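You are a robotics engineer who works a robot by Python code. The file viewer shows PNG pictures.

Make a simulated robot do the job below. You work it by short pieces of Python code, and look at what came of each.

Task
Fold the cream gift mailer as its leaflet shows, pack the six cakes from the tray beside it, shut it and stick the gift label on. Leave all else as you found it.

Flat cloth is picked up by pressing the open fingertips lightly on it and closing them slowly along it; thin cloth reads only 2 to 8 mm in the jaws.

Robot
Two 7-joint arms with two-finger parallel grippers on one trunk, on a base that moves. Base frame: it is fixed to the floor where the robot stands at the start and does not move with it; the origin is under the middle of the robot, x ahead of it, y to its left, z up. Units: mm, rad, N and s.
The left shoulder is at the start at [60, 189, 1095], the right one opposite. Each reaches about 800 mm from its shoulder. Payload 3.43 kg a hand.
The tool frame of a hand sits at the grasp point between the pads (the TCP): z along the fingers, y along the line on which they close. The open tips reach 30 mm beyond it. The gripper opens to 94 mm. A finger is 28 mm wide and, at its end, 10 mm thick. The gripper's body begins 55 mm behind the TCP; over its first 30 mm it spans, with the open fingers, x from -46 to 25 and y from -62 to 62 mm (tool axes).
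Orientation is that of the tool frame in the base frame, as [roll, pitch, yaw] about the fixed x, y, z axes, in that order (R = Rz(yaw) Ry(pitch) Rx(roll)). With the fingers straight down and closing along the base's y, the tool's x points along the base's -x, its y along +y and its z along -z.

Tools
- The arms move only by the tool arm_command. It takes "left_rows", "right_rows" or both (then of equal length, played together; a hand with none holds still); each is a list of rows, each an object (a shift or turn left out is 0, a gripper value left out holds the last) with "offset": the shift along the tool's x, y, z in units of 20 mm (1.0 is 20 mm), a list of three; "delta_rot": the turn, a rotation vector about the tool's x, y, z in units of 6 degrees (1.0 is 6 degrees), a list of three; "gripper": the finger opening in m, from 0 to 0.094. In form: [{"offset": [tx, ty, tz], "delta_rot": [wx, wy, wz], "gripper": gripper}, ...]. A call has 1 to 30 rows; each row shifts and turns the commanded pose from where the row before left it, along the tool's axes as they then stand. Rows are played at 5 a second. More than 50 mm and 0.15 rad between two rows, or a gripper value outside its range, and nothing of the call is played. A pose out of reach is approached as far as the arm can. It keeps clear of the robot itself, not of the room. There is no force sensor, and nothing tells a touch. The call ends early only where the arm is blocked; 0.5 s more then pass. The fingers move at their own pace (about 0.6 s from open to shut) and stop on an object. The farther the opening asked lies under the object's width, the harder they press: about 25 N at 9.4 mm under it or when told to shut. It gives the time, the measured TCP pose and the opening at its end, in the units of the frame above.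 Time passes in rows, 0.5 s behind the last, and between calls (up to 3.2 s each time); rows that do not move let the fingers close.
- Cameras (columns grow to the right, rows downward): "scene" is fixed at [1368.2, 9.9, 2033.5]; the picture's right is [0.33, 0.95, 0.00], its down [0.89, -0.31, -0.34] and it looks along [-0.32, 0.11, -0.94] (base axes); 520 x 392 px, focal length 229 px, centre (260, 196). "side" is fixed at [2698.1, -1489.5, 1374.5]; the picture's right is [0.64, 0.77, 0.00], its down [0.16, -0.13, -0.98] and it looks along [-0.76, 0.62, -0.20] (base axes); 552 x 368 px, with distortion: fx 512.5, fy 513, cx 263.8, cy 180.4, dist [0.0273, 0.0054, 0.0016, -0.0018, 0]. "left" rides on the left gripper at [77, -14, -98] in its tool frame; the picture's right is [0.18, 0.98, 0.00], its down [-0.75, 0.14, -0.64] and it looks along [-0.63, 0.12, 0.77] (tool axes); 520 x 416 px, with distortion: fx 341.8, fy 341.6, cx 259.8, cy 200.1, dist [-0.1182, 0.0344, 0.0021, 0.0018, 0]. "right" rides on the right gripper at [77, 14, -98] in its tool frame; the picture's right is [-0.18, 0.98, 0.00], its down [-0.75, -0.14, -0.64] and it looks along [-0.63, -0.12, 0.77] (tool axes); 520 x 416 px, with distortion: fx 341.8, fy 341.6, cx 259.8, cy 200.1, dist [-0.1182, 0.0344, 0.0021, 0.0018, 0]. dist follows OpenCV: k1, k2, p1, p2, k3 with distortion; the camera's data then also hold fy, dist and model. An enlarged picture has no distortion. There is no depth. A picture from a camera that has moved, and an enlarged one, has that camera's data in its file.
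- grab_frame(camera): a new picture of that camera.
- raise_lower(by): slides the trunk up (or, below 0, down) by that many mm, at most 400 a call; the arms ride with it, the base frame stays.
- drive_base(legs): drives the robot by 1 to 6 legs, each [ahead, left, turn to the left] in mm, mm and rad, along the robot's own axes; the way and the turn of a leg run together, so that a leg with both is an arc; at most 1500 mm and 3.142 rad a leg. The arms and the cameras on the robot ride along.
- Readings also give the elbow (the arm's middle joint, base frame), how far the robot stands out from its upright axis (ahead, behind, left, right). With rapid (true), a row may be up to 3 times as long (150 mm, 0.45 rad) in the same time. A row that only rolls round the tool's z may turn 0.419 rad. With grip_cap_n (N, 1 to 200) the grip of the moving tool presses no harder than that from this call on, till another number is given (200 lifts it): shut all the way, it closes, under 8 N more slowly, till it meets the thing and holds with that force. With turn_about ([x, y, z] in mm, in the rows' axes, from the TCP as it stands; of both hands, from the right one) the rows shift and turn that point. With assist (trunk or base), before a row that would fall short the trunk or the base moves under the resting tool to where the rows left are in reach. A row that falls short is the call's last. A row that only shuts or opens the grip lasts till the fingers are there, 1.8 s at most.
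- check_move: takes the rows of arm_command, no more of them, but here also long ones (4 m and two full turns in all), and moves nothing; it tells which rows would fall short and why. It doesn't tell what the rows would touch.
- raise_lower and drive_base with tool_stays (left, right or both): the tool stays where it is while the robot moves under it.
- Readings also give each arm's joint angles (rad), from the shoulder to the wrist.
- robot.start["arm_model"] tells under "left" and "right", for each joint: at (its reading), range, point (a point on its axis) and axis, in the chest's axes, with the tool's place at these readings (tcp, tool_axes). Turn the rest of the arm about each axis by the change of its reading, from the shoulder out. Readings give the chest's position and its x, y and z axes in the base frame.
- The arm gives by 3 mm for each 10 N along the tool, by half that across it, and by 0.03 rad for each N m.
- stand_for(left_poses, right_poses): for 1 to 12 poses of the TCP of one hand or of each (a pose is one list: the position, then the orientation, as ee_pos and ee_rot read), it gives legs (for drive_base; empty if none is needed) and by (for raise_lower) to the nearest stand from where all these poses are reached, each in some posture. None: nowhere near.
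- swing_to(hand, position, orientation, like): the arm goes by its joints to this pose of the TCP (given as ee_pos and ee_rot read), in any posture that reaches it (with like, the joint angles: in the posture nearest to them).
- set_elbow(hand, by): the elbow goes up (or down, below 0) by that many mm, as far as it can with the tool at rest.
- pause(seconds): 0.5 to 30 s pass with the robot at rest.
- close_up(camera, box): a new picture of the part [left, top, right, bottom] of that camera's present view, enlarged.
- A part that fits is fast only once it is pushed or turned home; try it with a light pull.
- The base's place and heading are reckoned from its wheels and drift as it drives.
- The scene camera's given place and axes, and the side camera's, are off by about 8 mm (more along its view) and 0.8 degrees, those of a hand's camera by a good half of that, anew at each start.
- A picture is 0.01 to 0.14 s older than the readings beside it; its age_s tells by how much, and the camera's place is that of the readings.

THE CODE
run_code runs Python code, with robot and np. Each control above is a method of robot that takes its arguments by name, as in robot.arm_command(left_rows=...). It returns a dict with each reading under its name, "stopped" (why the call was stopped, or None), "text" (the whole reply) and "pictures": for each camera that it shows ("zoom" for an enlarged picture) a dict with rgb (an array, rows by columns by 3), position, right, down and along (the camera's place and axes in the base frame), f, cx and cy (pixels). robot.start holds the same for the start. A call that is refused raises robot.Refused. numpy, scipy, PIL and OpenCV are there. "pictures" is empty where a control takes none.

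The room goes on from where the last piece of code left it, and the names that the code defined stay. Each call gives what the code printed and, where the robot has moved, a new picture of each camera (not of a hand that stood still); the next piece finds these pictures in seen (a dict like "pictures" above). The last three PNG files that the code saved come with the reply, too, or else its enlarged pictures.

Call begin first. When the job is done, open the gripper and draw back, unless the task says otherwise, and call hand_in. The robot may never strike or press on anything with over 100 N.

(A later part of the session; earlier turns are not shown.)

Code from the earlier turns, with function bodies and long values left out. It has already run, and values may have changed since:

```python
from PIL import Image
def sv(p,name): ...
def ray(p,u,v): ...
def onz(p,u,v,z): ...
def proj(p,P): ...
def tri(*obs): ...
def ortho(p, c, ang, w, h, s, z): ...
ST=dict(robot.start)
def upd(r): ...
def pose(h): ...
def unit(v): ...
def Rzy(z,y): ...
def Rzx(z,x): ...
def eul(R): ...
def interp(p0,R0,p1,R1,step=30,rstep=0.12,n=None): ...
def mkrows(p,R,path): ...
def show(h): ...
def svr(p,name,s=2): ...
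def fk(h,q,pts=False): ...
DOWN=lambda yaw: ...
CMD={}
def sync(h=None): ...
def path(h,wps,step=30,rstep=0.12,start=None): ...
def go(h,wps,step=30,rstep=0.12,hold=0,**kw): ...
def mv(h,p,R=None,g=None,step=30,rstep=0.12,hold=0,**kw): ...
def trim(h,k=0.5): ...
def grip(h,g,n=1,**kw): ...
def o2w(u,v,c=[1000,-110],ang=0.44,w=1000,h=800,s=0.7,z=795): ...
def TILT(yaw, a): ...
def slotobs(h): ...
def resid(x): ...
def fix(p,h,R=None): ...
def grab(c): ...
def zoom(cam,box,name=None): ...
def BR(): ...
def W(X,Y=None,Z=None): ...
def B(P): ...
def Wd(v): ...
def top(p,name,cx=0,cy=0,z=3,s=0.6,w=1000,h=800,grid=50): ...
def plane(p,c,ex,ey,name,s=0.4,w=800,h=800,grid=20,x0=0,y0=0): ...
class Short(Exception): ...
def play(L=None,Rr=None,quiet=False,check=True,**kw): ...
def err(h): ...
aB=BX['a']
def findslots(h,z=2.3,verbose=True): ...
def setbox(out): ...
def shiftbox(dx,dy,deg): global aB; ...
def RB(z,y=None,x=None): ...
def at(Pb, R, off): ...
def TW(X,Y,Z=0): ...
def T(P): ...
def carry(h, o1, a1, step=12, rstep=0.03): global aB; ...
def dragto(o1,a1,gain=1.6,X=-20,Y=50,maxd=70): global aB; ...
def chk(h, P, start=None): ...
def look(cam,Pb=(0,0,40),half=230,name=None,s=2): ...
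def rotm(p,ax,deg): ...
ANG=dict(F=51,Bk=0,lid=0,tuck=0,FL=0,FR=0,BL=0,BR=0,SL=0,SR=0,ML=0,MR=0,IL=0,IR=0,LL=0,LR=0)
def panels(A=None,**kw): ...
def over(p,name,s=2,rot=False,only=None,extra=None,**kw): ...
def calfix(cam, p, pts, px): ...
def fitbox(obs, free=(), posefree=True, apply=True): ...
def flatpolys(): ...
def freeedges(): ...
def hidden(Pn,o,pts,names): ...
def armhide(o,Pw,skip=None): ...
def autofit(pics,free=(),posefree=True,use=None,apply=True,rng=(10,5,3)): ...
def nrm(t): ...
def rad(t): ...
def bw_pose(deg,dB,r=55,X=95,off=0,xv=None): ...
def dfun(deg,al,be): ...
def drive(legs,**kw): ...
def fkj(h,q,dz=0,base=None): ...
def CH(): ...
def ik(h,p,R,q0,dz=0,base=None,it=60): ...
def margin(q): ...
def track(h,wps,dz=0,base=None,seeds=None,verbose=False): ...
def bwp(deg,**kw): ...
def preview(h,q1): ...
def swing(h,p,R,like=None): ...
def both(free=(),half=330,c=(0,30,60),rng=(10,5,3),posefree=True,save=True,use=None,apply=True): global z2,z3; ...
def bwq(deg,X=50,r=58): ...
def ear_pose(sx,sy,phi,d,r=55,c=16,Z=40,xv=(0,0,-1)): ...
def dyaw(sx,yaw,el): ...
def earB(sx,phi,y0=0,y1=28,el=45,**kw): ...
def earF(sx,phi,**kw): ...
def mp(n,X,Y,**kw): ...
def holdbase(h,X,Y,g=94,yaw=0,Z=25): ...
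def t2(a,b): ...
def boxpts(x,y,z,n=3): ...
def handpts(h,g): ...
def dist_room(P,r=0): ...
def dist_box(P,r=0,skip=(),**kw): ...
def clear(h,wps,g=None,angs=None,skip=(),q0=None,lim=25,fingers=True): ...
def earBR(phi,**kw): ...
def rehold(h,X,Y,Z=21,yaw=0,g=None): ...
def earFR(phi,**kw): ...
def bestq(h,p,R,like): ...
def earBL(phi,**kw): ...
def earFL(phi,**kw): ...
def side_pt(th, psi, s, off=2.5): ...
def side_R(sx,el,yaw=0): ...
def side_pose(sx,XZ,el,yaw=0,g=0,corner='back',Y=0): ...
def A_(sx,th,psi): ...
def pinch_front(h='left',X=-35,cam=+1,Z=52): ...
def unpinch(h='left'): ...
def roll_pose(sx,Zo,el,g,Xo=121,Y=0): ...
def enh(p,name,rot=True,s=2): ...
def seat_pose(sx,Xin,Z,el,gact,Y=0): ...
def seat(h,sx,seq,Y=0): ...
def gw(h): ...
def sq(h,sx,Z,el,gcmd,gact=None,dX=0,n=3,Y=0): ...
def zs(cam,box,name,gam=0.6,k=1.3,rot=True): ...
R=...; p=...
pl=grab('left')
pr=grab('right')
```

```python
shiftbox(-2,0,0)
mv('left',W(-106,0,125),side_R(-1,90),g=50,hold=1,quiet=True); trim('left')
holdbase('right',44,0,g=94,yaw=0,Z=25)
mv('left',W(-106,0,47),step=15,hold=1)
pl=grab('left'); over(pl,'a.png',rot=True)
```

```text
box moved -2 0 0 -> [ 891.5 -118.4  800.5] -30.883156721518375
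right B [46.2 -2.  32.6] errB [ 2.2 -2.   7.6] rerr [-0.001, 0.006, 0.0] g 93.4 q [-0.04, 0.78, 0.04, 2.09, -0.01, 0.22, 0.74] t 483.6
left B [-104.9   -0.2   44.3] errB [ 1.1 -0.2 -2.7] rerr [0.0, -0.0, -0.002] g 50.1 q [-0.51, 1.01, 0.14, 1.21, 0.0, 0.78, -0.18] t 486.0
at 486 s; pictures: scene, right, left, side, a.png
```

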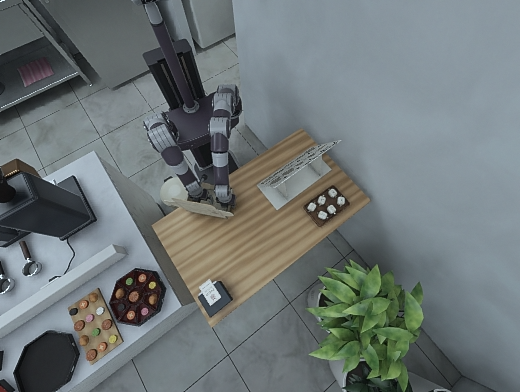

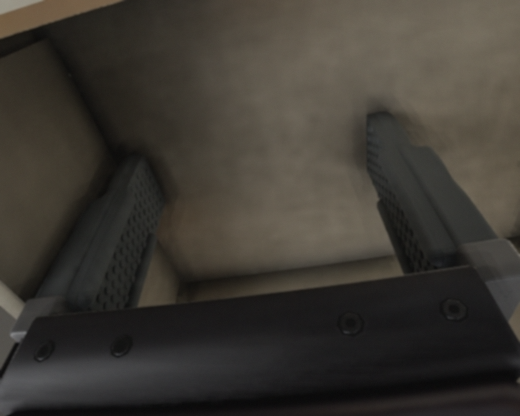

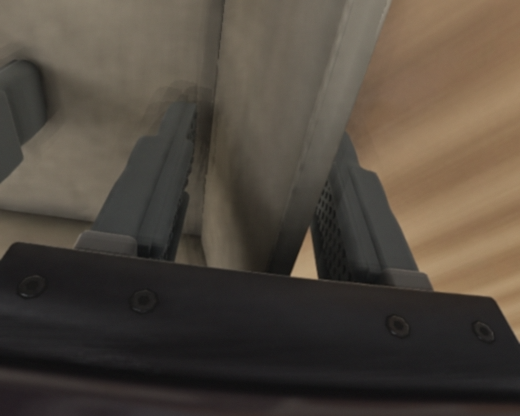

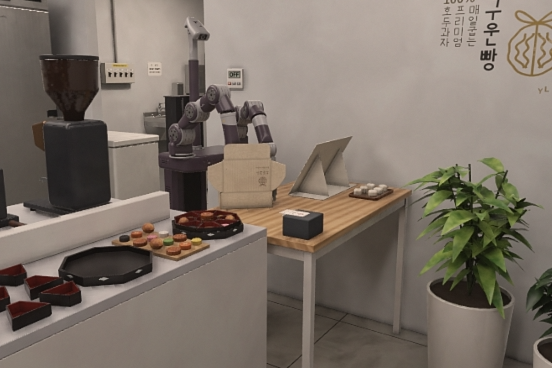

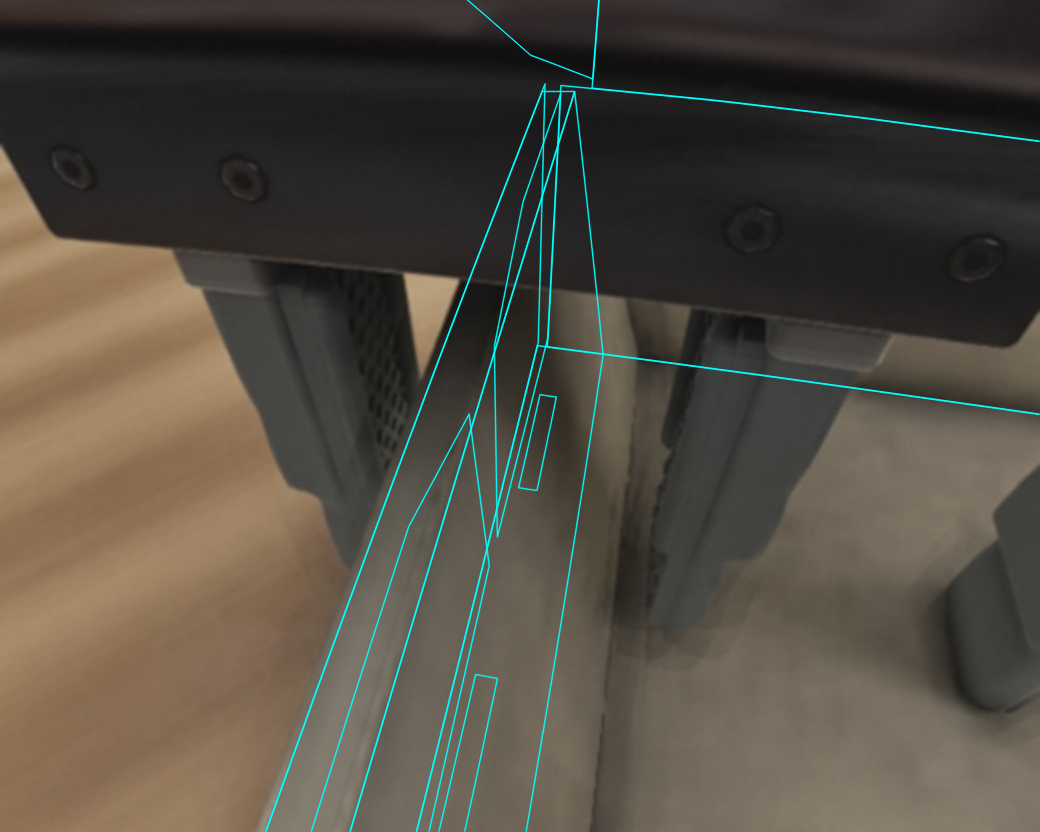

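```python
sq('left',-1,17,92,36,gact=38,dX=1)
sq('left',-1,19,94,28,gact=31,dX=0)
sq('left',-1,21,94,21,gact=27,dX=-1)
sq('left',-1,22.5,95,17,gact=23,dX=-1)
sq('left',-1,24,95,13,gact=20,dX=-1)
sq('left',-1,25.5,95.5,8,gact=17,dX=-1)
pl=grab('left'); over(pl,'a.png',rot=True,**A_(-1,90,180))
u,v=proj(pl,W(-108,-40,2))[0]; print(u,v)
z=zs('left',[u-60,0,u+60,110],'b.png')
```

```text
g 36.1 inner tip [-86.    0.1  14.2] outer tip [-122.    -0.    15.2] err [-0.5 -0.2 -1.6]
g 28.0 inner tip [-93.6   0.7  14.3] outer tip [-121.5    0.6   16.1] err [ 0.3  0.4 -2.7]
g 22.7 inner tip [-98.3  -0.8  14.5] outer tip [-120.9   -0.9   15.8] err [-1.  -1.  -4.9]
g 19.4 inner tip [-101.7   -1.2   15.8] outer tip [-121.1   -1.3   17.2] err [-0.  -1.3 -5. ]
g 15.5 inner tip [-105.2   -1.1   17.5] outer tip [-120.7   -1.1   18.6] err [-0.2 -1.2 -5. ]
g 15.2 inner tip [-106.3   -1.7   17.7] outer tip [-121.4   -1.8   18.9] err [ 0.6 -1.8 -6.3]
256.401922090548 29.690049202325014
at 490 s; pictures: scene, left, side, a.png, b.png
```

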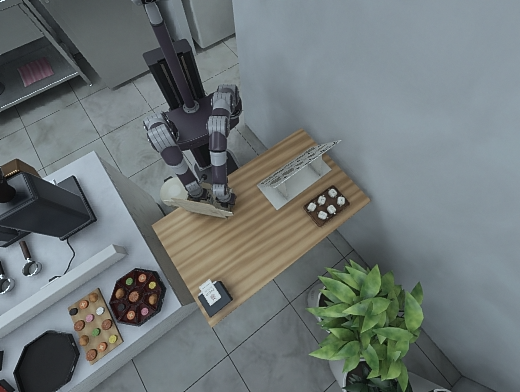

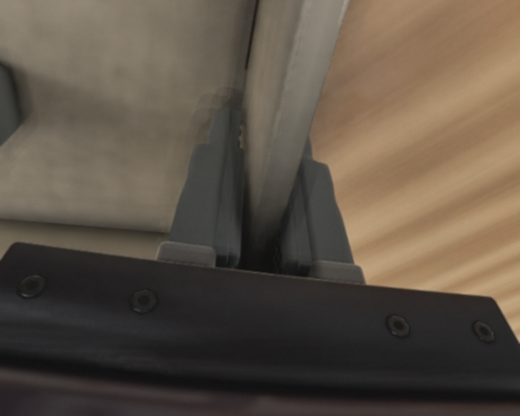

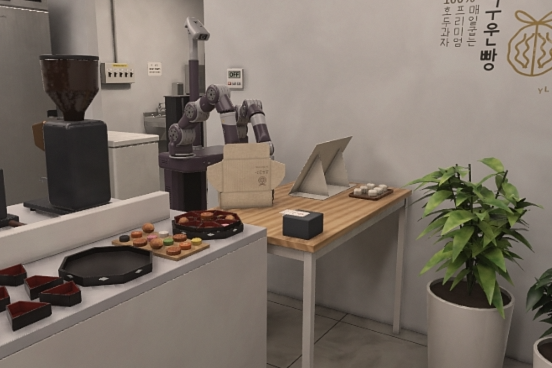

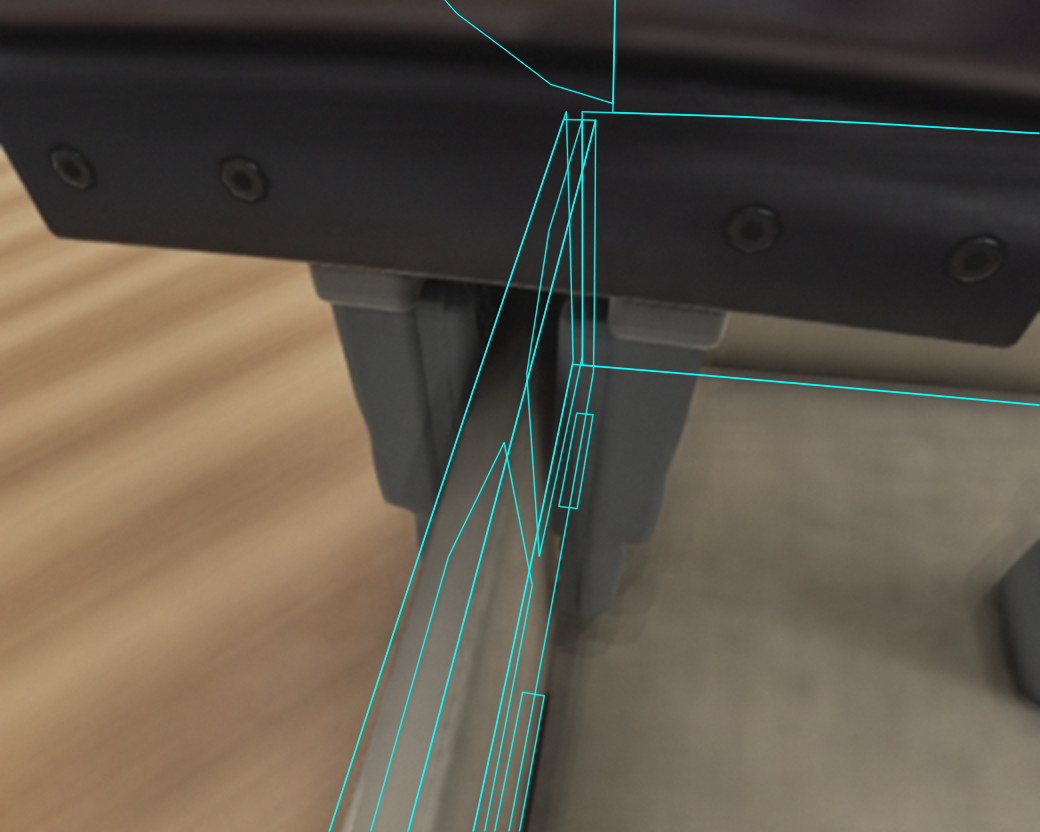

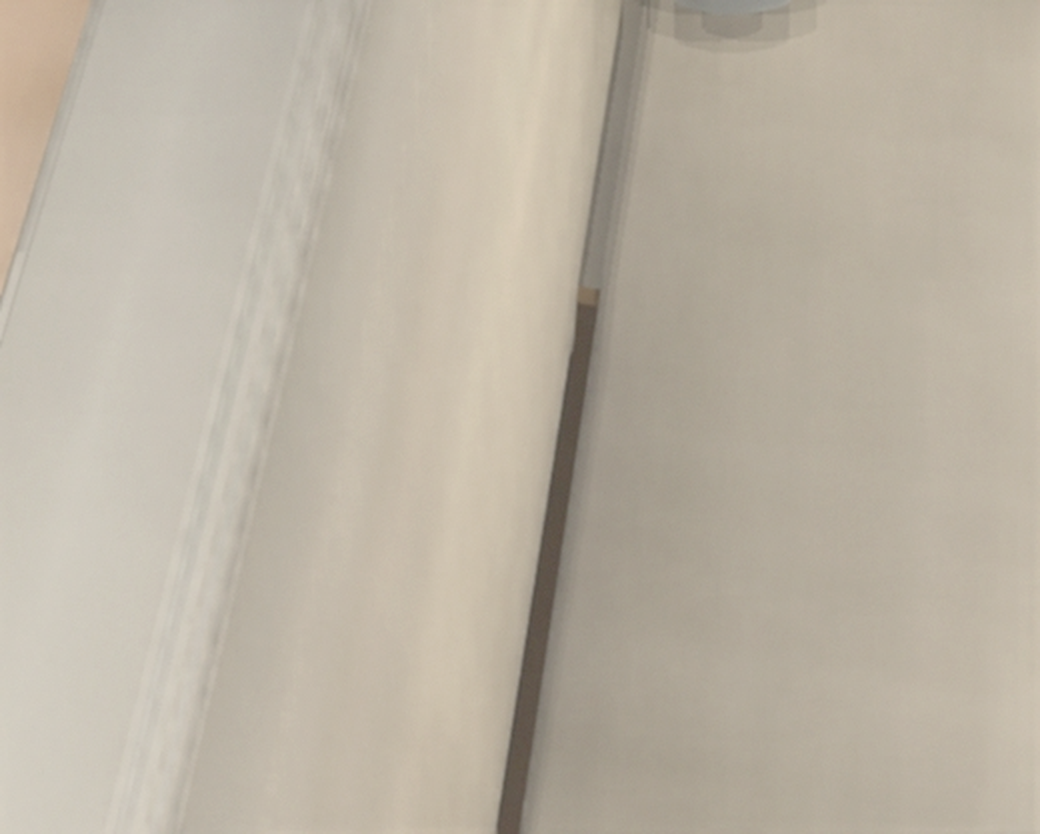

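```python
sq('left',-1,20,95.5,7,gact=15.5,dX=-1)
sq('left',-1,16,95.5,7,gact=15.5,dX=-1)
sq('left',-1,13,95.5,7,gact=15.5,dX=-1)
z=zs('left',[u-60,0,u+60,110],'a.png')
p,R=CMD['left']
play(L=[(p+[0,0,1.5],R,18)]*3+[(p+[0,0,3]+Wd([3,0,0]),R,26)]*3+[(p+[0,0,4]+Wd([6,0,0]),R,36)]*3)
upd(robot.pause(seconds=1.5))
z=zs('left',[u-60,0,u+60,110],'b.png')
```

```text
g 14.9 inner tip [-106.8   -0.1   15.2] outer tip [-121.7   -0.2   16.2] err [ 1.2 -0.  -3.5]
g 14.9 inner tip [-106.9   -0.    15.2] outer tip [-121.7   -0.1   16.2] err [1.6 0.1 0.5]
g 14.9 inner tip [-106.9    0.1   15.1] outer tip [-121.8   -0.    16.2] err [1.8 0.1 3.5]
left B [-107.9   -1.4   42.6] errB [ 0.2 -1.4 -3.5] rerr [0.003, -0.001, 0.005] g 36.0 q [-0.55, 1.0, 0.15, 1.23, -0.14, 0.76, -0.04] t 494.2
at 496 s; pictures: scene, left, side, a.png, b.png
```

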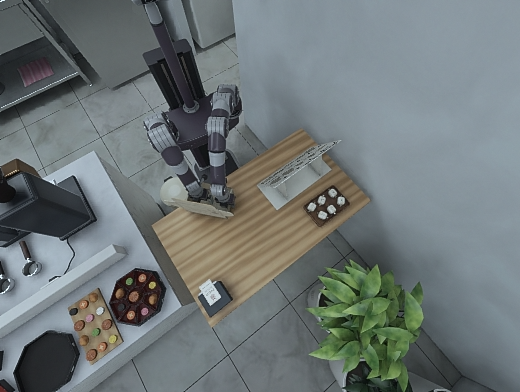

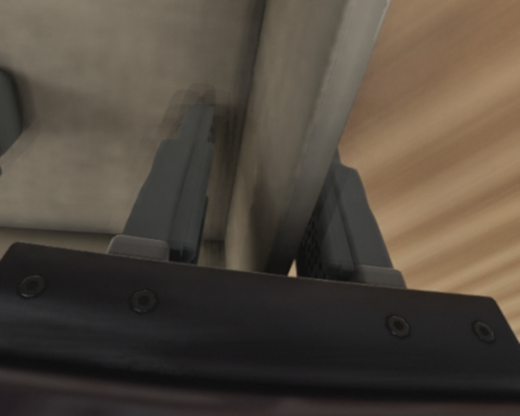

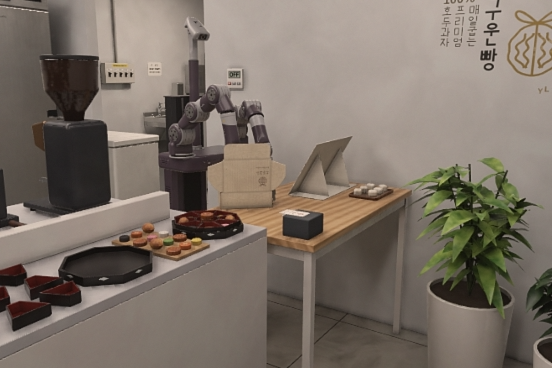

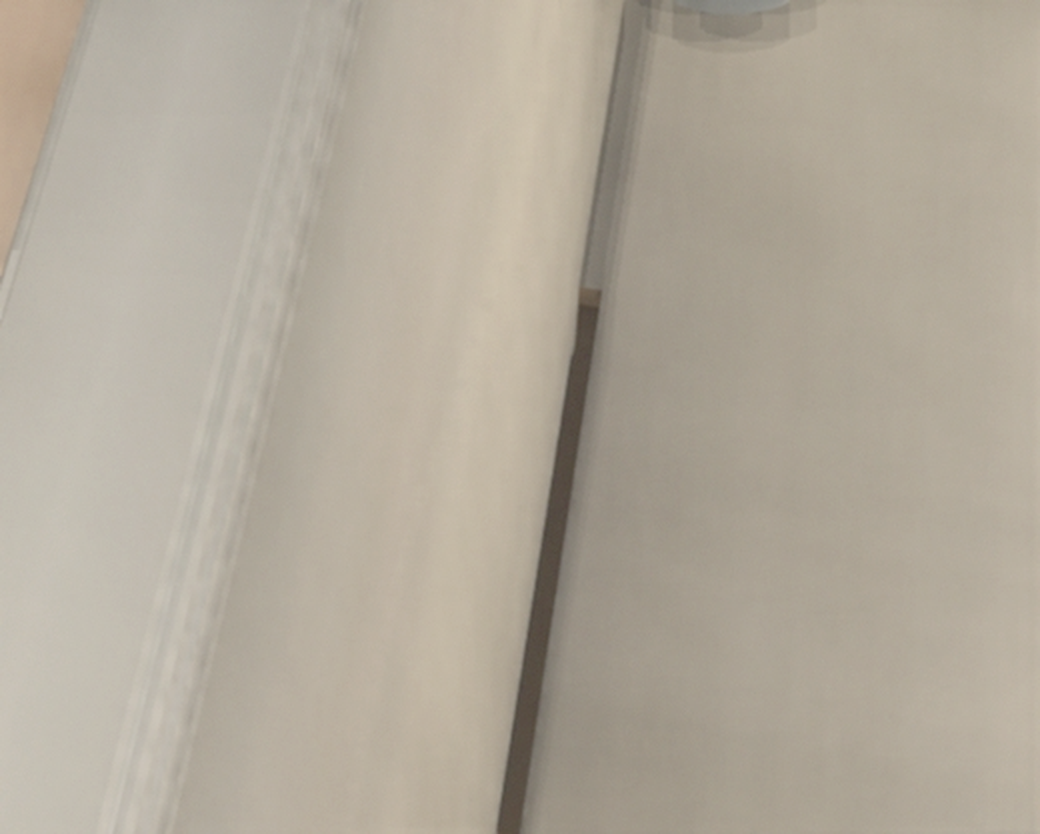

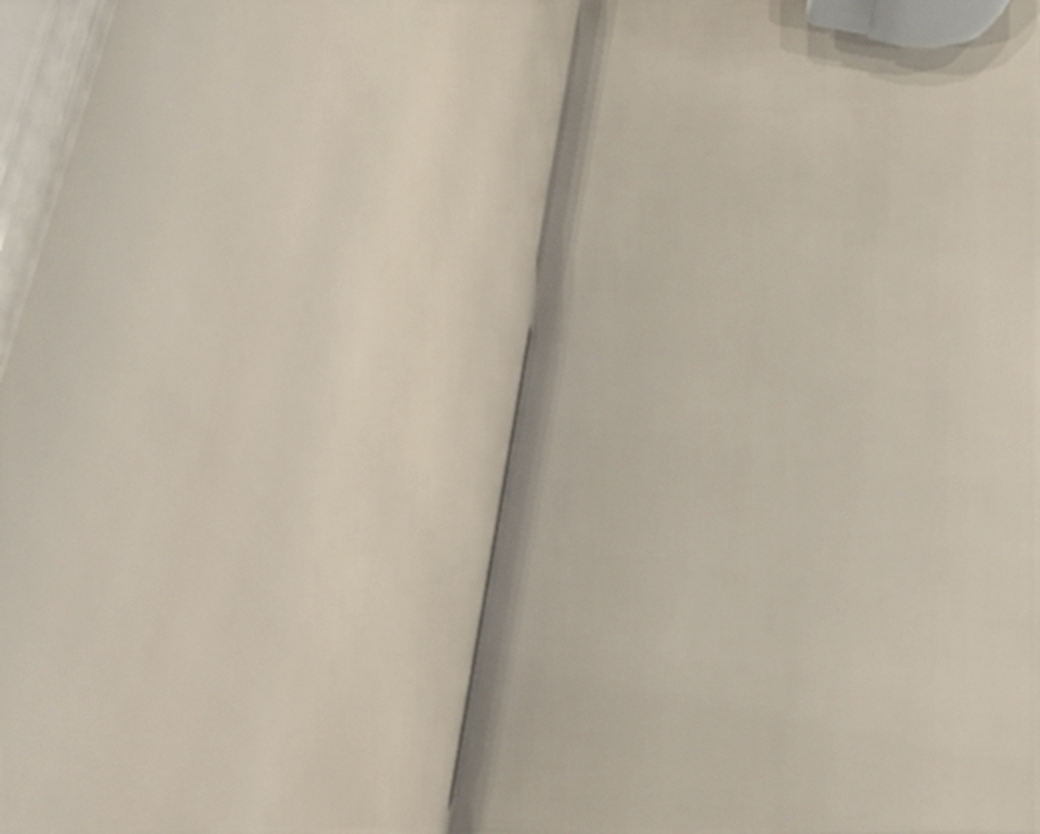

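```python
ANG.update(A_(-1,90,180))
p,R=CMD['left']
mv('left',p+Wd([-2,0,0]),side_R(-1,90),g=38,quiet=True)
mv('left',W(-110,0,130),step=20,quiet=True)
mv('right',W(44,0,45),step=8,quiet=True); mv('right',W(44,0,135),g=60,step=20,quiet=True)
mv('right',W(130,-30,150),step=25,quiet=True)
mv('left',W(-20,-25,135),g=94,step=25,hold=2)
pl=grab('left'); over(pl,'a.png',rot=True)
for i,sx in enumerate((-1,1)):
    uv=proj(pl,W(np.array([[sx*108,-70,2],[sx*108,70,2]])))
    c=uv.mean(0); print(uv)
    z=zs('left',[max(0,c[0]-90),max(0,c[1]-80),min(520,c[0]+90),c[1]+80],'bc'[i]+'.png',gam=0.7,k=1.2)
```

```text
left B [-19.9 -24.5 133. ] errB [ 0.1  0.5 -2. ] rerr [0.004, -0.002, 0.004] g 93.9 q [-0.68, 0.72, 0.16, 1.42, 0.0, 0.84, -0.01] t 503.5
[[415.   21. ]
 [340.9 192.8]]
[[ 53.3 -53.9]
 [ 80.4 152.2]]
at 503 s; pictures: scene, right, left, side, a.png, b.png, c.png
```

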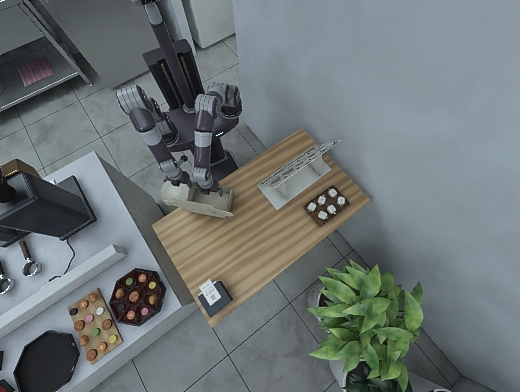

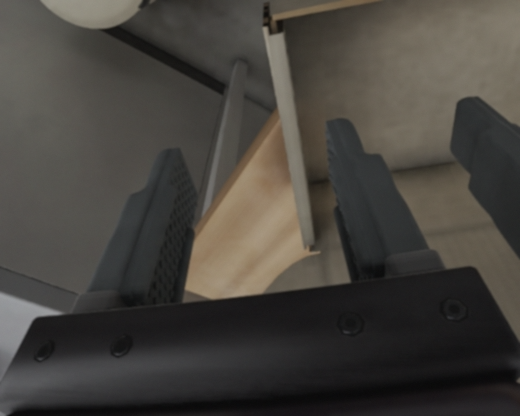

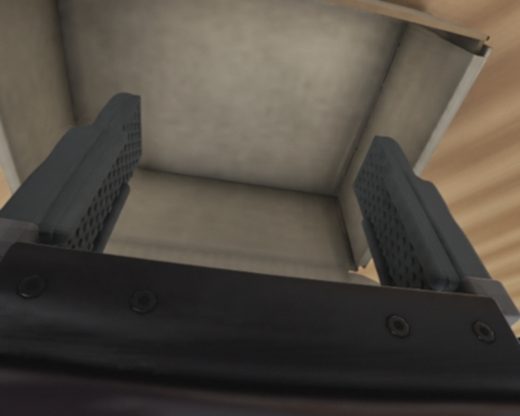

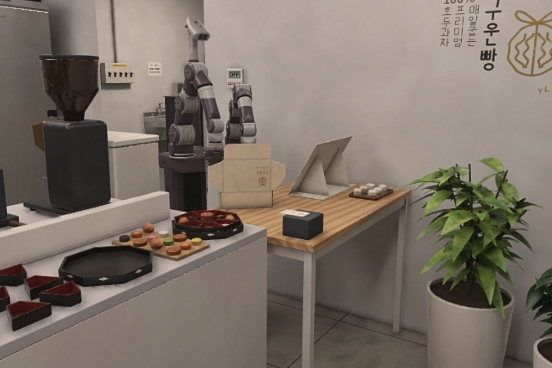

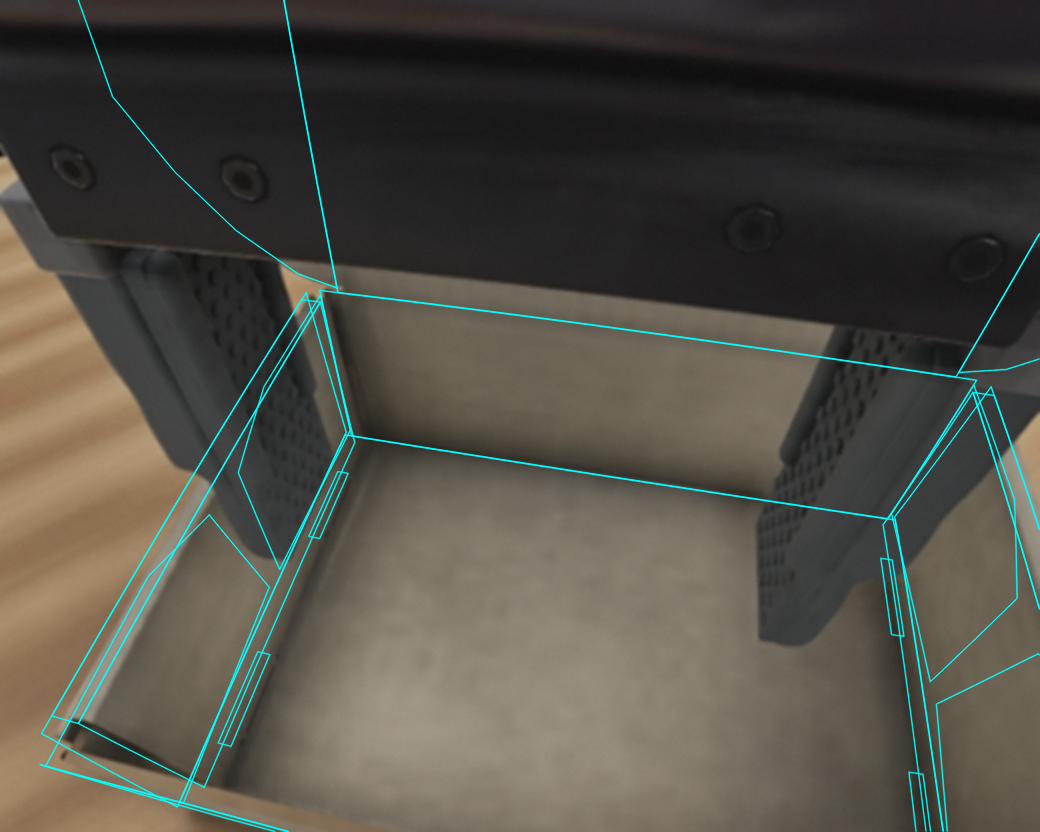

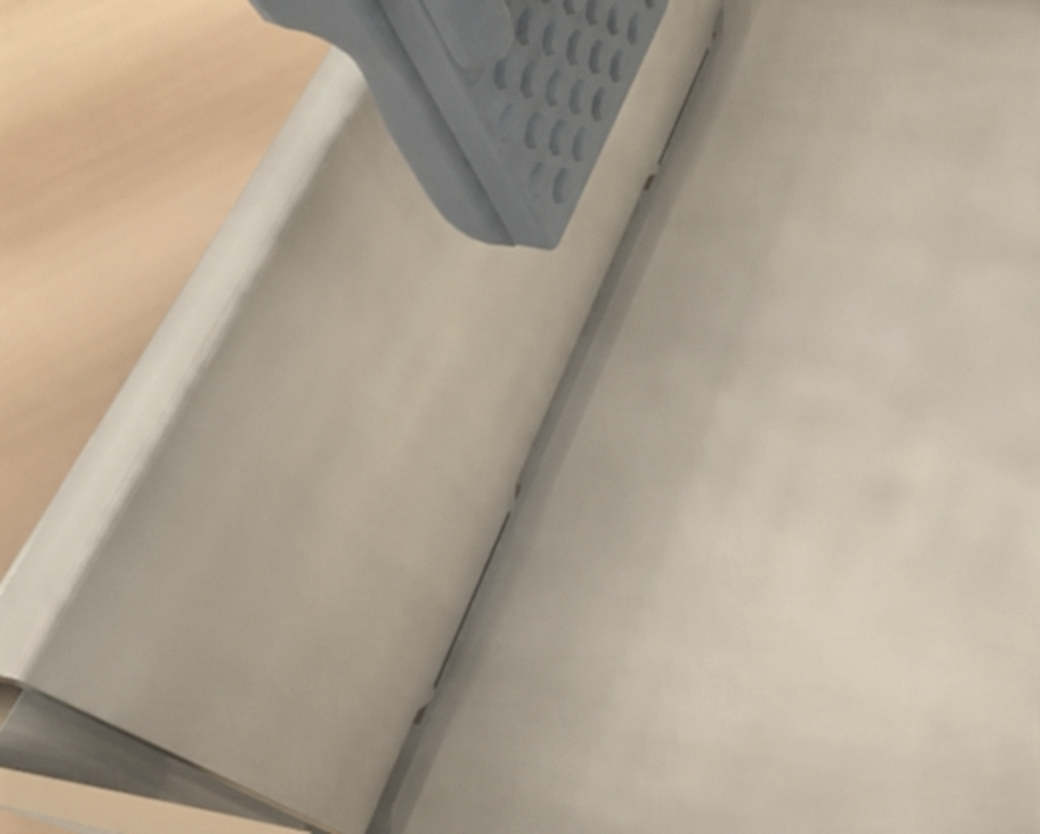

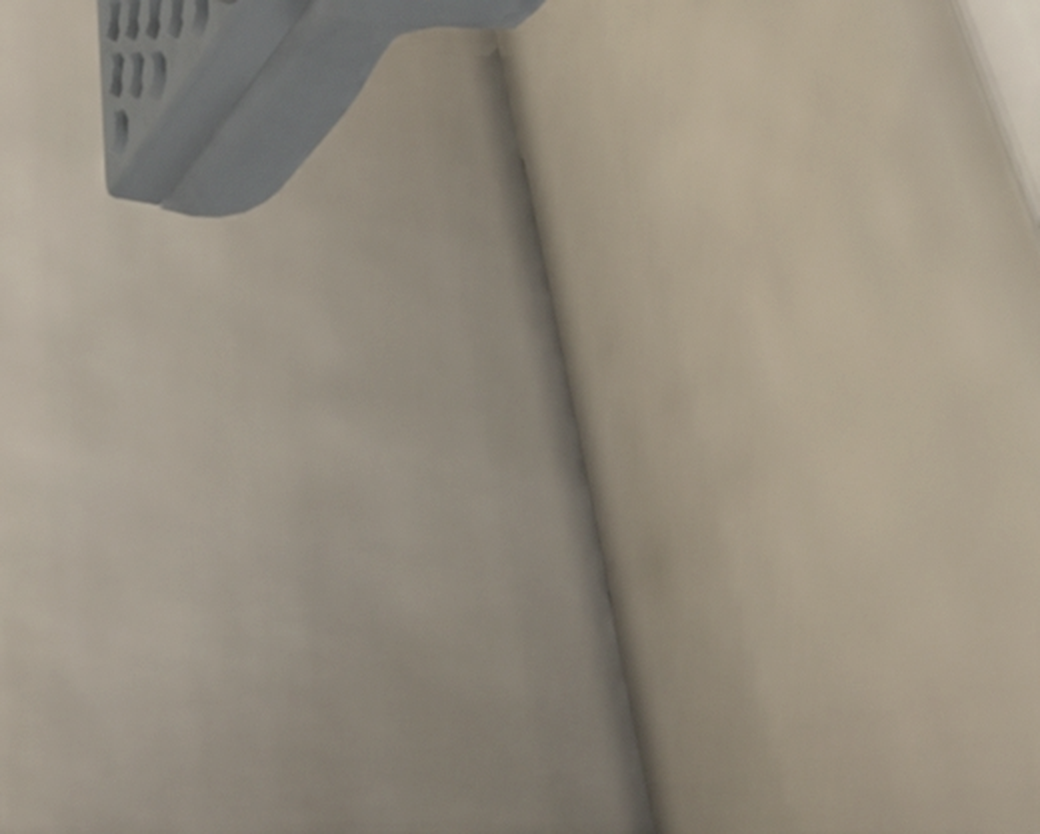

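```python
mv('right',W(210,-40,160),step=30,quiet=True)
mv('left',W(-30,0,135),DOWN(aB+np.pi/2),g=94,rstep=0.14,quiet=True)
mv('left',W(-10,0,60),step=20,hold=2)
pl=grab('left'); over(pl,'a.png',rot=True)
for i,Y in enumerate((-40,40)):
    c=proj(pl,W(-108,Y,2))[0]; print(c)
    z=zs('left',[max(0,c[0]-50),max(0,c[1]-40),min(520,c[0]+50),c[1]+40],'bc'[i]+'.png',gam=0.7,k=1.2)
```

```text
left B [-8.7 -0.8 56.7] errB [ 1.3 -0.8 -3.3] rerr [0.002, 0.0, 0.002] g 93.9 q [-0.7, 0.94, 0.12, 1.3, 0.0, 0.78, 1.58] t 510.8
[287.8 258.3]
[167.4 242.5]
at 511 s; pictures: scene, right, left, side, a.png, b.png, c.png
```

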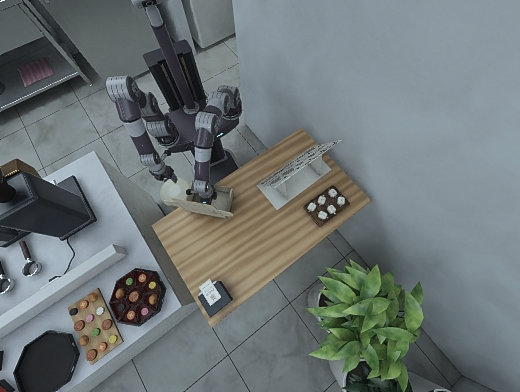

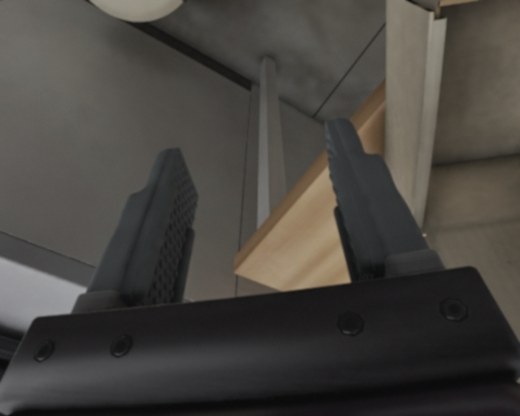

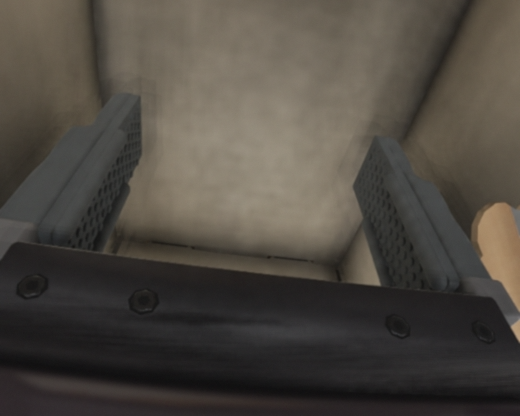

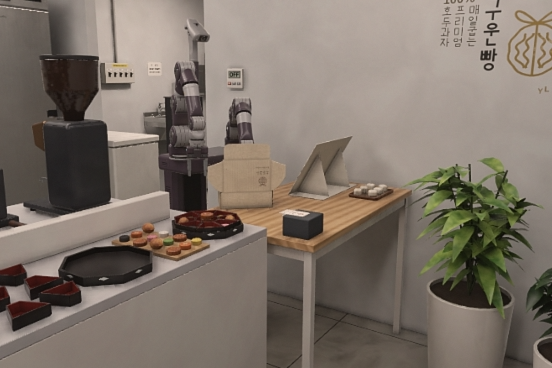

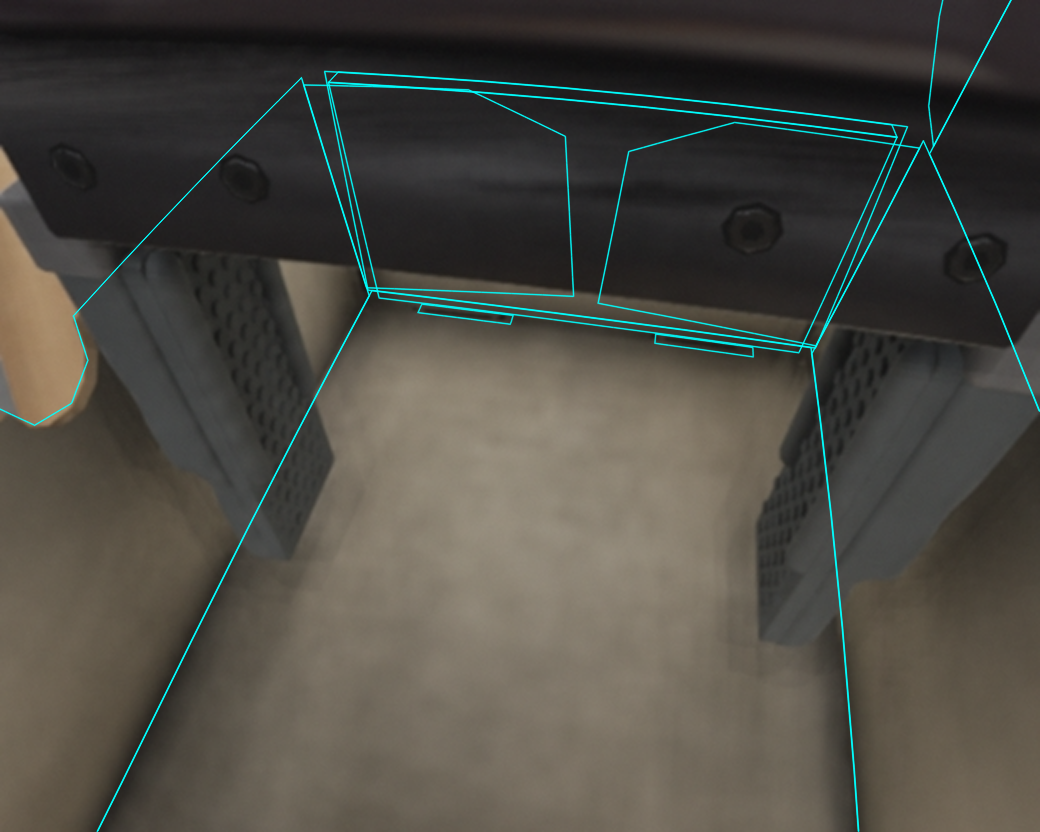

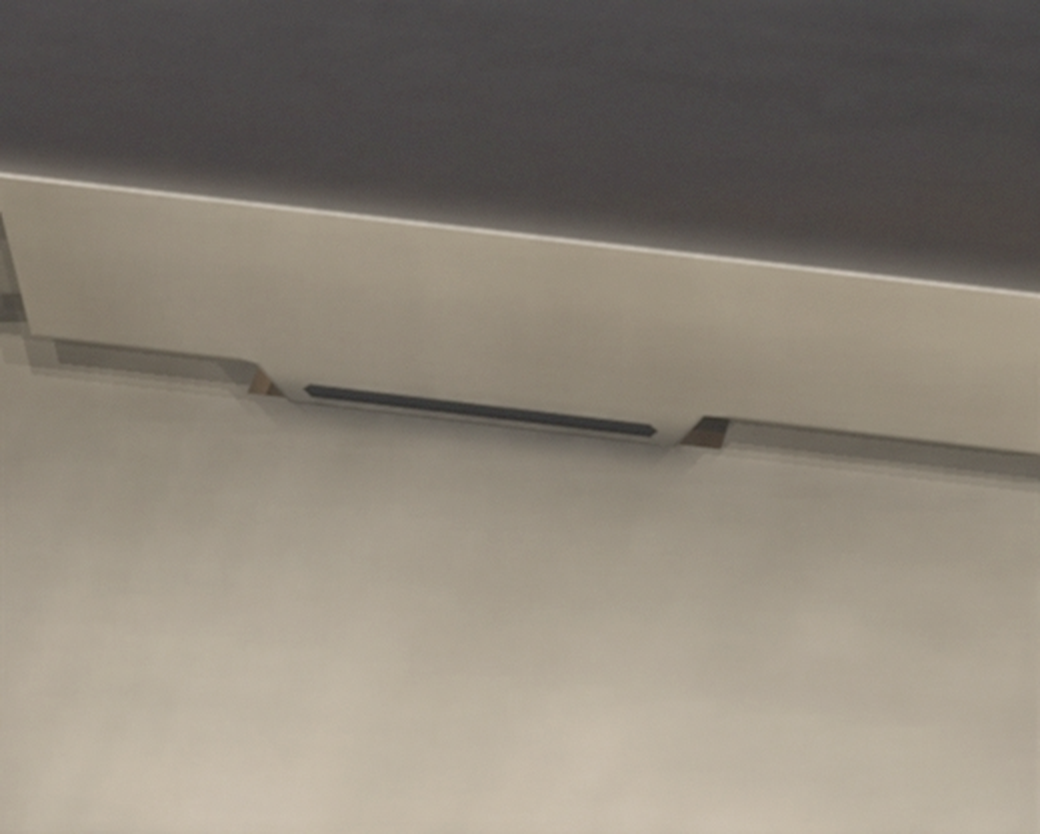

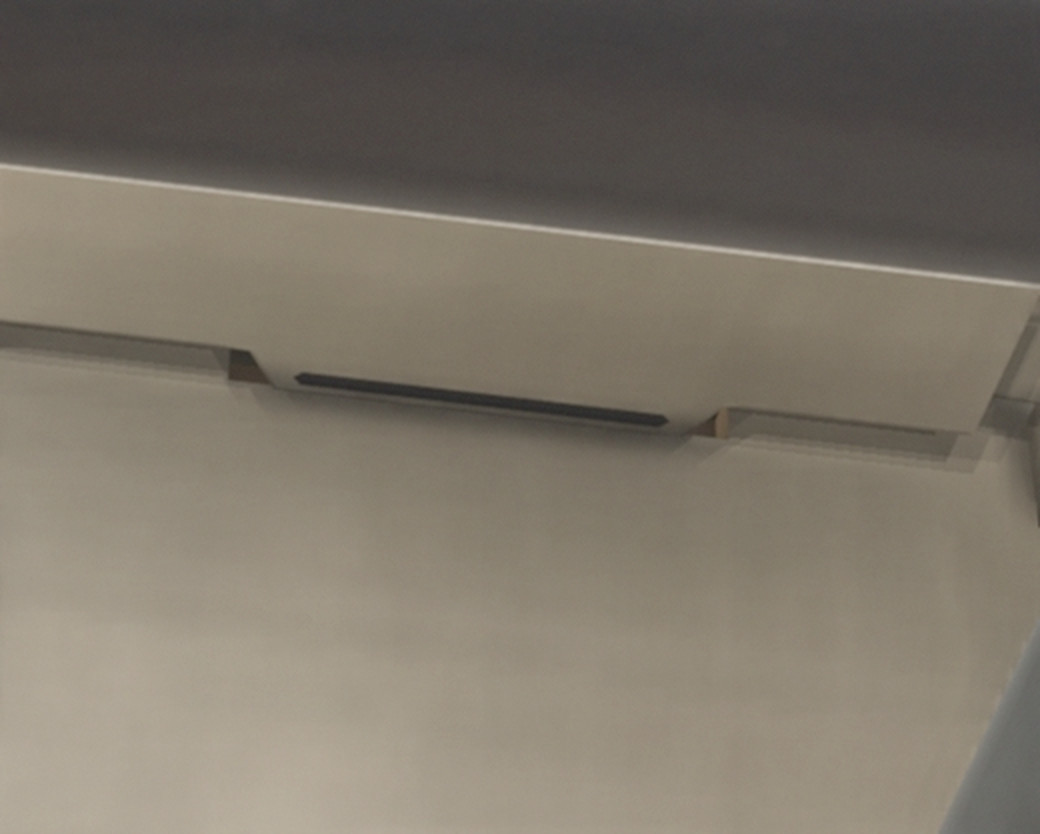

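```python
mv('left',W(-10,0,135),step=20,quiet=True)
mv('left',W(0,-10,135),DOWN(aB),rstep=0.14,quiet=True)
mv('left',W(0,0,135),DOWN(aB-np.pi/2),rstep=0.14,quiet=True)
mv('left',W(0,0,65),step=20,hold=2)
pl=grab('left'); over(pl,'a.png',rot=True)
for i,Y in enumerate((-40,40)):
    c=proj(pl,W(108,Y,2))[0]; print(c)
    z=zs('left',[max(0,c[0]-50),max(0,c[1]-40),min(520,c[0]+50),c[1]+40],'bc'[i]+'.png',gam=0.7,k=1.2)
```

```text
left B [ 1.3  0.2 62.2] errB [ 1.3  0.2 -2.8] rerr [-0.004, -0.0, 0.002] g 93.9 q [-0.72, 0.91, 0.17, 1.26, 0.0, 0.8, -1.54] t 518.8
[168.8 243.7]
[284.1 258.8]
at 519 s; pictures: scene, left, side, a.png, b.png, c.png
```

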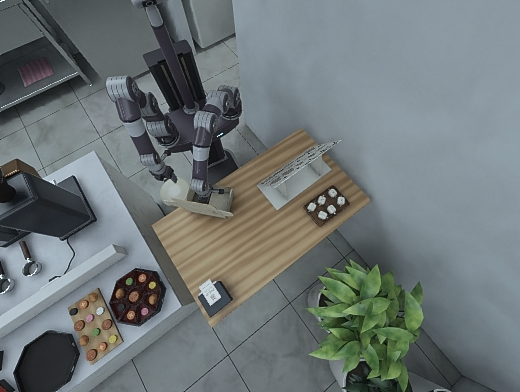

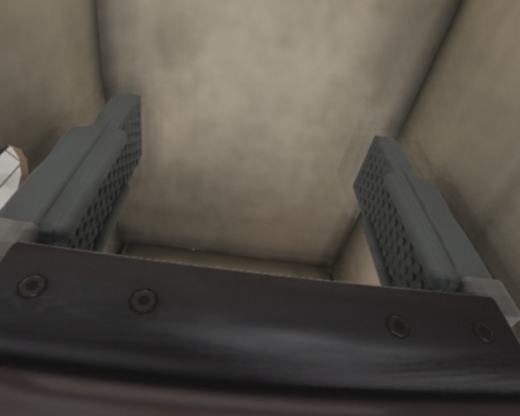

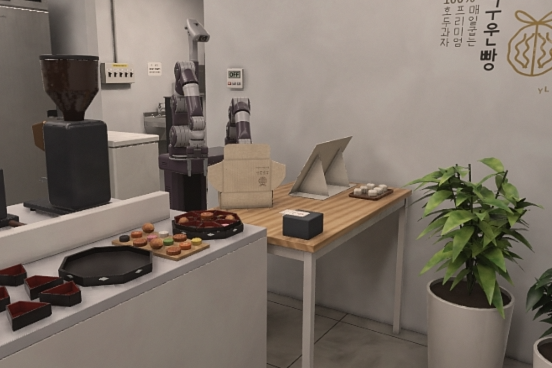

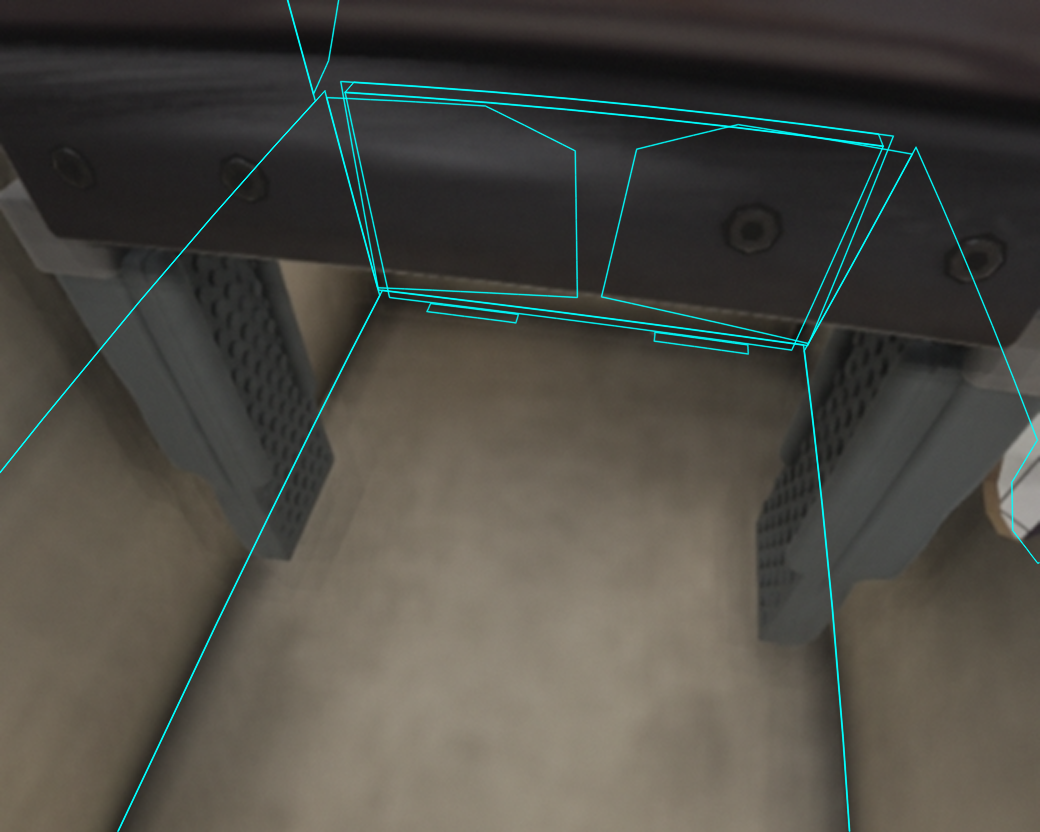

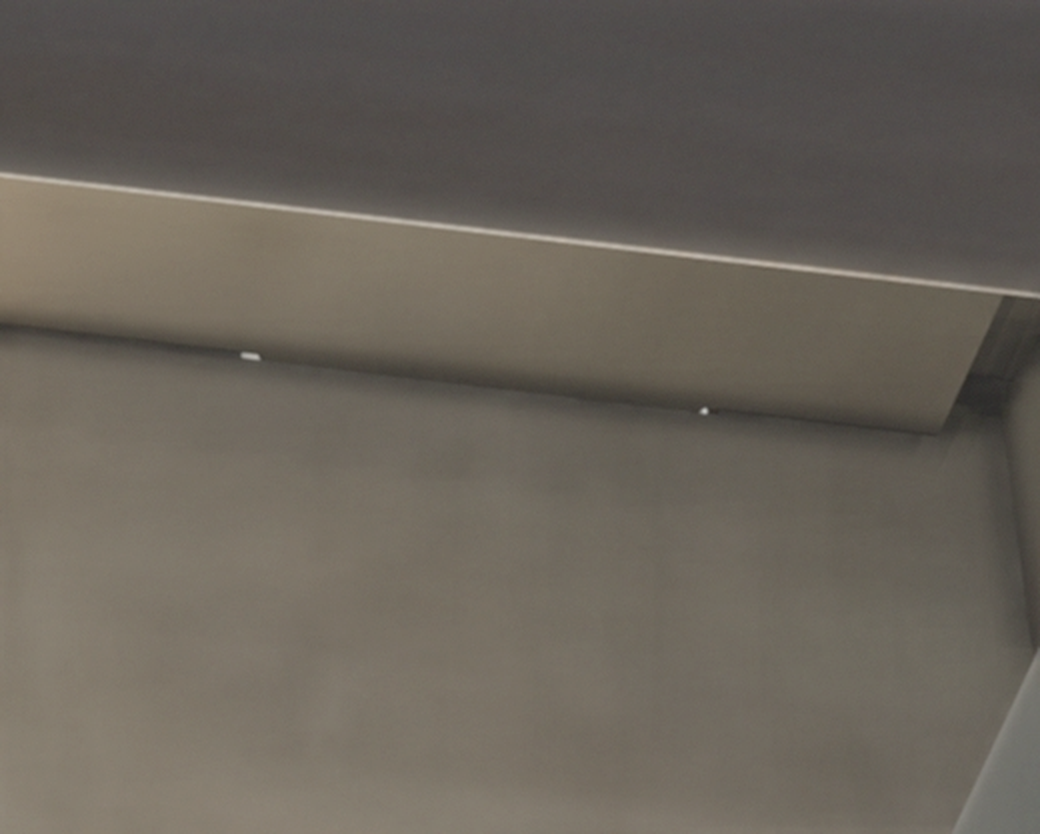

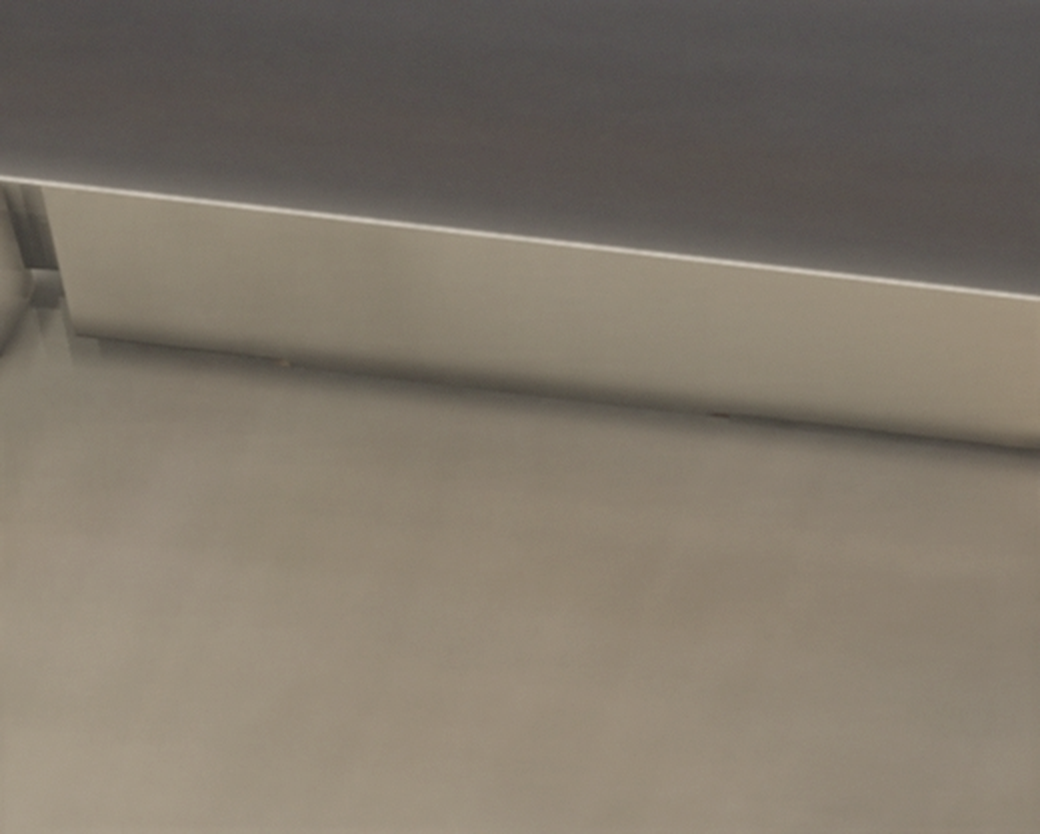

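```python
mv('left',W(0,0,135),step=20,quiet=True)
mv('left',W(-50,-10,135),DOWN(aB),g=0,rstep=0.14,quiet=True)
mv('left',W(-105,0,125),hold=2,quiet=True); trim('left')
for Z in (115,112,109,106,103,101):
    mv('left',W(-105,0,Z),step=4,hold=1)
pl=grab('left'); over(pl,'a.png',rot=True)
```

```text
left B [-105.8   -0.7  112.5] errB [-0.8 -0.7 -2.5] rerr [0.001, -0.0, 0.001] g 0.1 q [-0.51, 0.84, 0.15, 1.23, 0.0, 0.92, -0.18] t 524.8
left B [-104.4   -0.5  109.4] errB [ 0.6 -0.5 -2.6] rerr [0.001, 0.002, 0.001] g 0.1 q [-0.51, 0.85, 0.15, 1.23, 0.0, 0.92, -0.18] t 525.3
left B [-105.9   -0.2  108.8] errB [-0.9 -0.2 -0.2] rerr [0.001, 0.002, 0.001] g 0.1 q [-0.51, 0.85, 0.15, 1.23, -0.0, 0.91, -0.18] t 525.8
left B [-105.5   -0.9  107.9] errB [-0.5 -0.9  1.9] rerr [0.004, 0.004, 0.002] g 0.1 q [-0.51, 0.85, 0.15, 1.23, -0.0, 0.91, -0.17] t 526.3
left B [-105.5   -0.9  107.7] errB [-0.5 -0.9  4.7] rerr [0.006, 0.006, 0.002] g 0.1 q [-0.51, 0.85, 0.15, 1.22, -0.0, 0.91, -0.17] t 526.8
left B [-105.5   -0.9  107.6] errB [-0.5 -0.9  6.6] rerr [0.006, 0.006, 0.002] g 0.1 q [-0.51, 0.85, 0.15, 1.22, -0.0, 0.91, -0.17] t 527.3
at 527 s; pictures: scene, left, side, a.png
```

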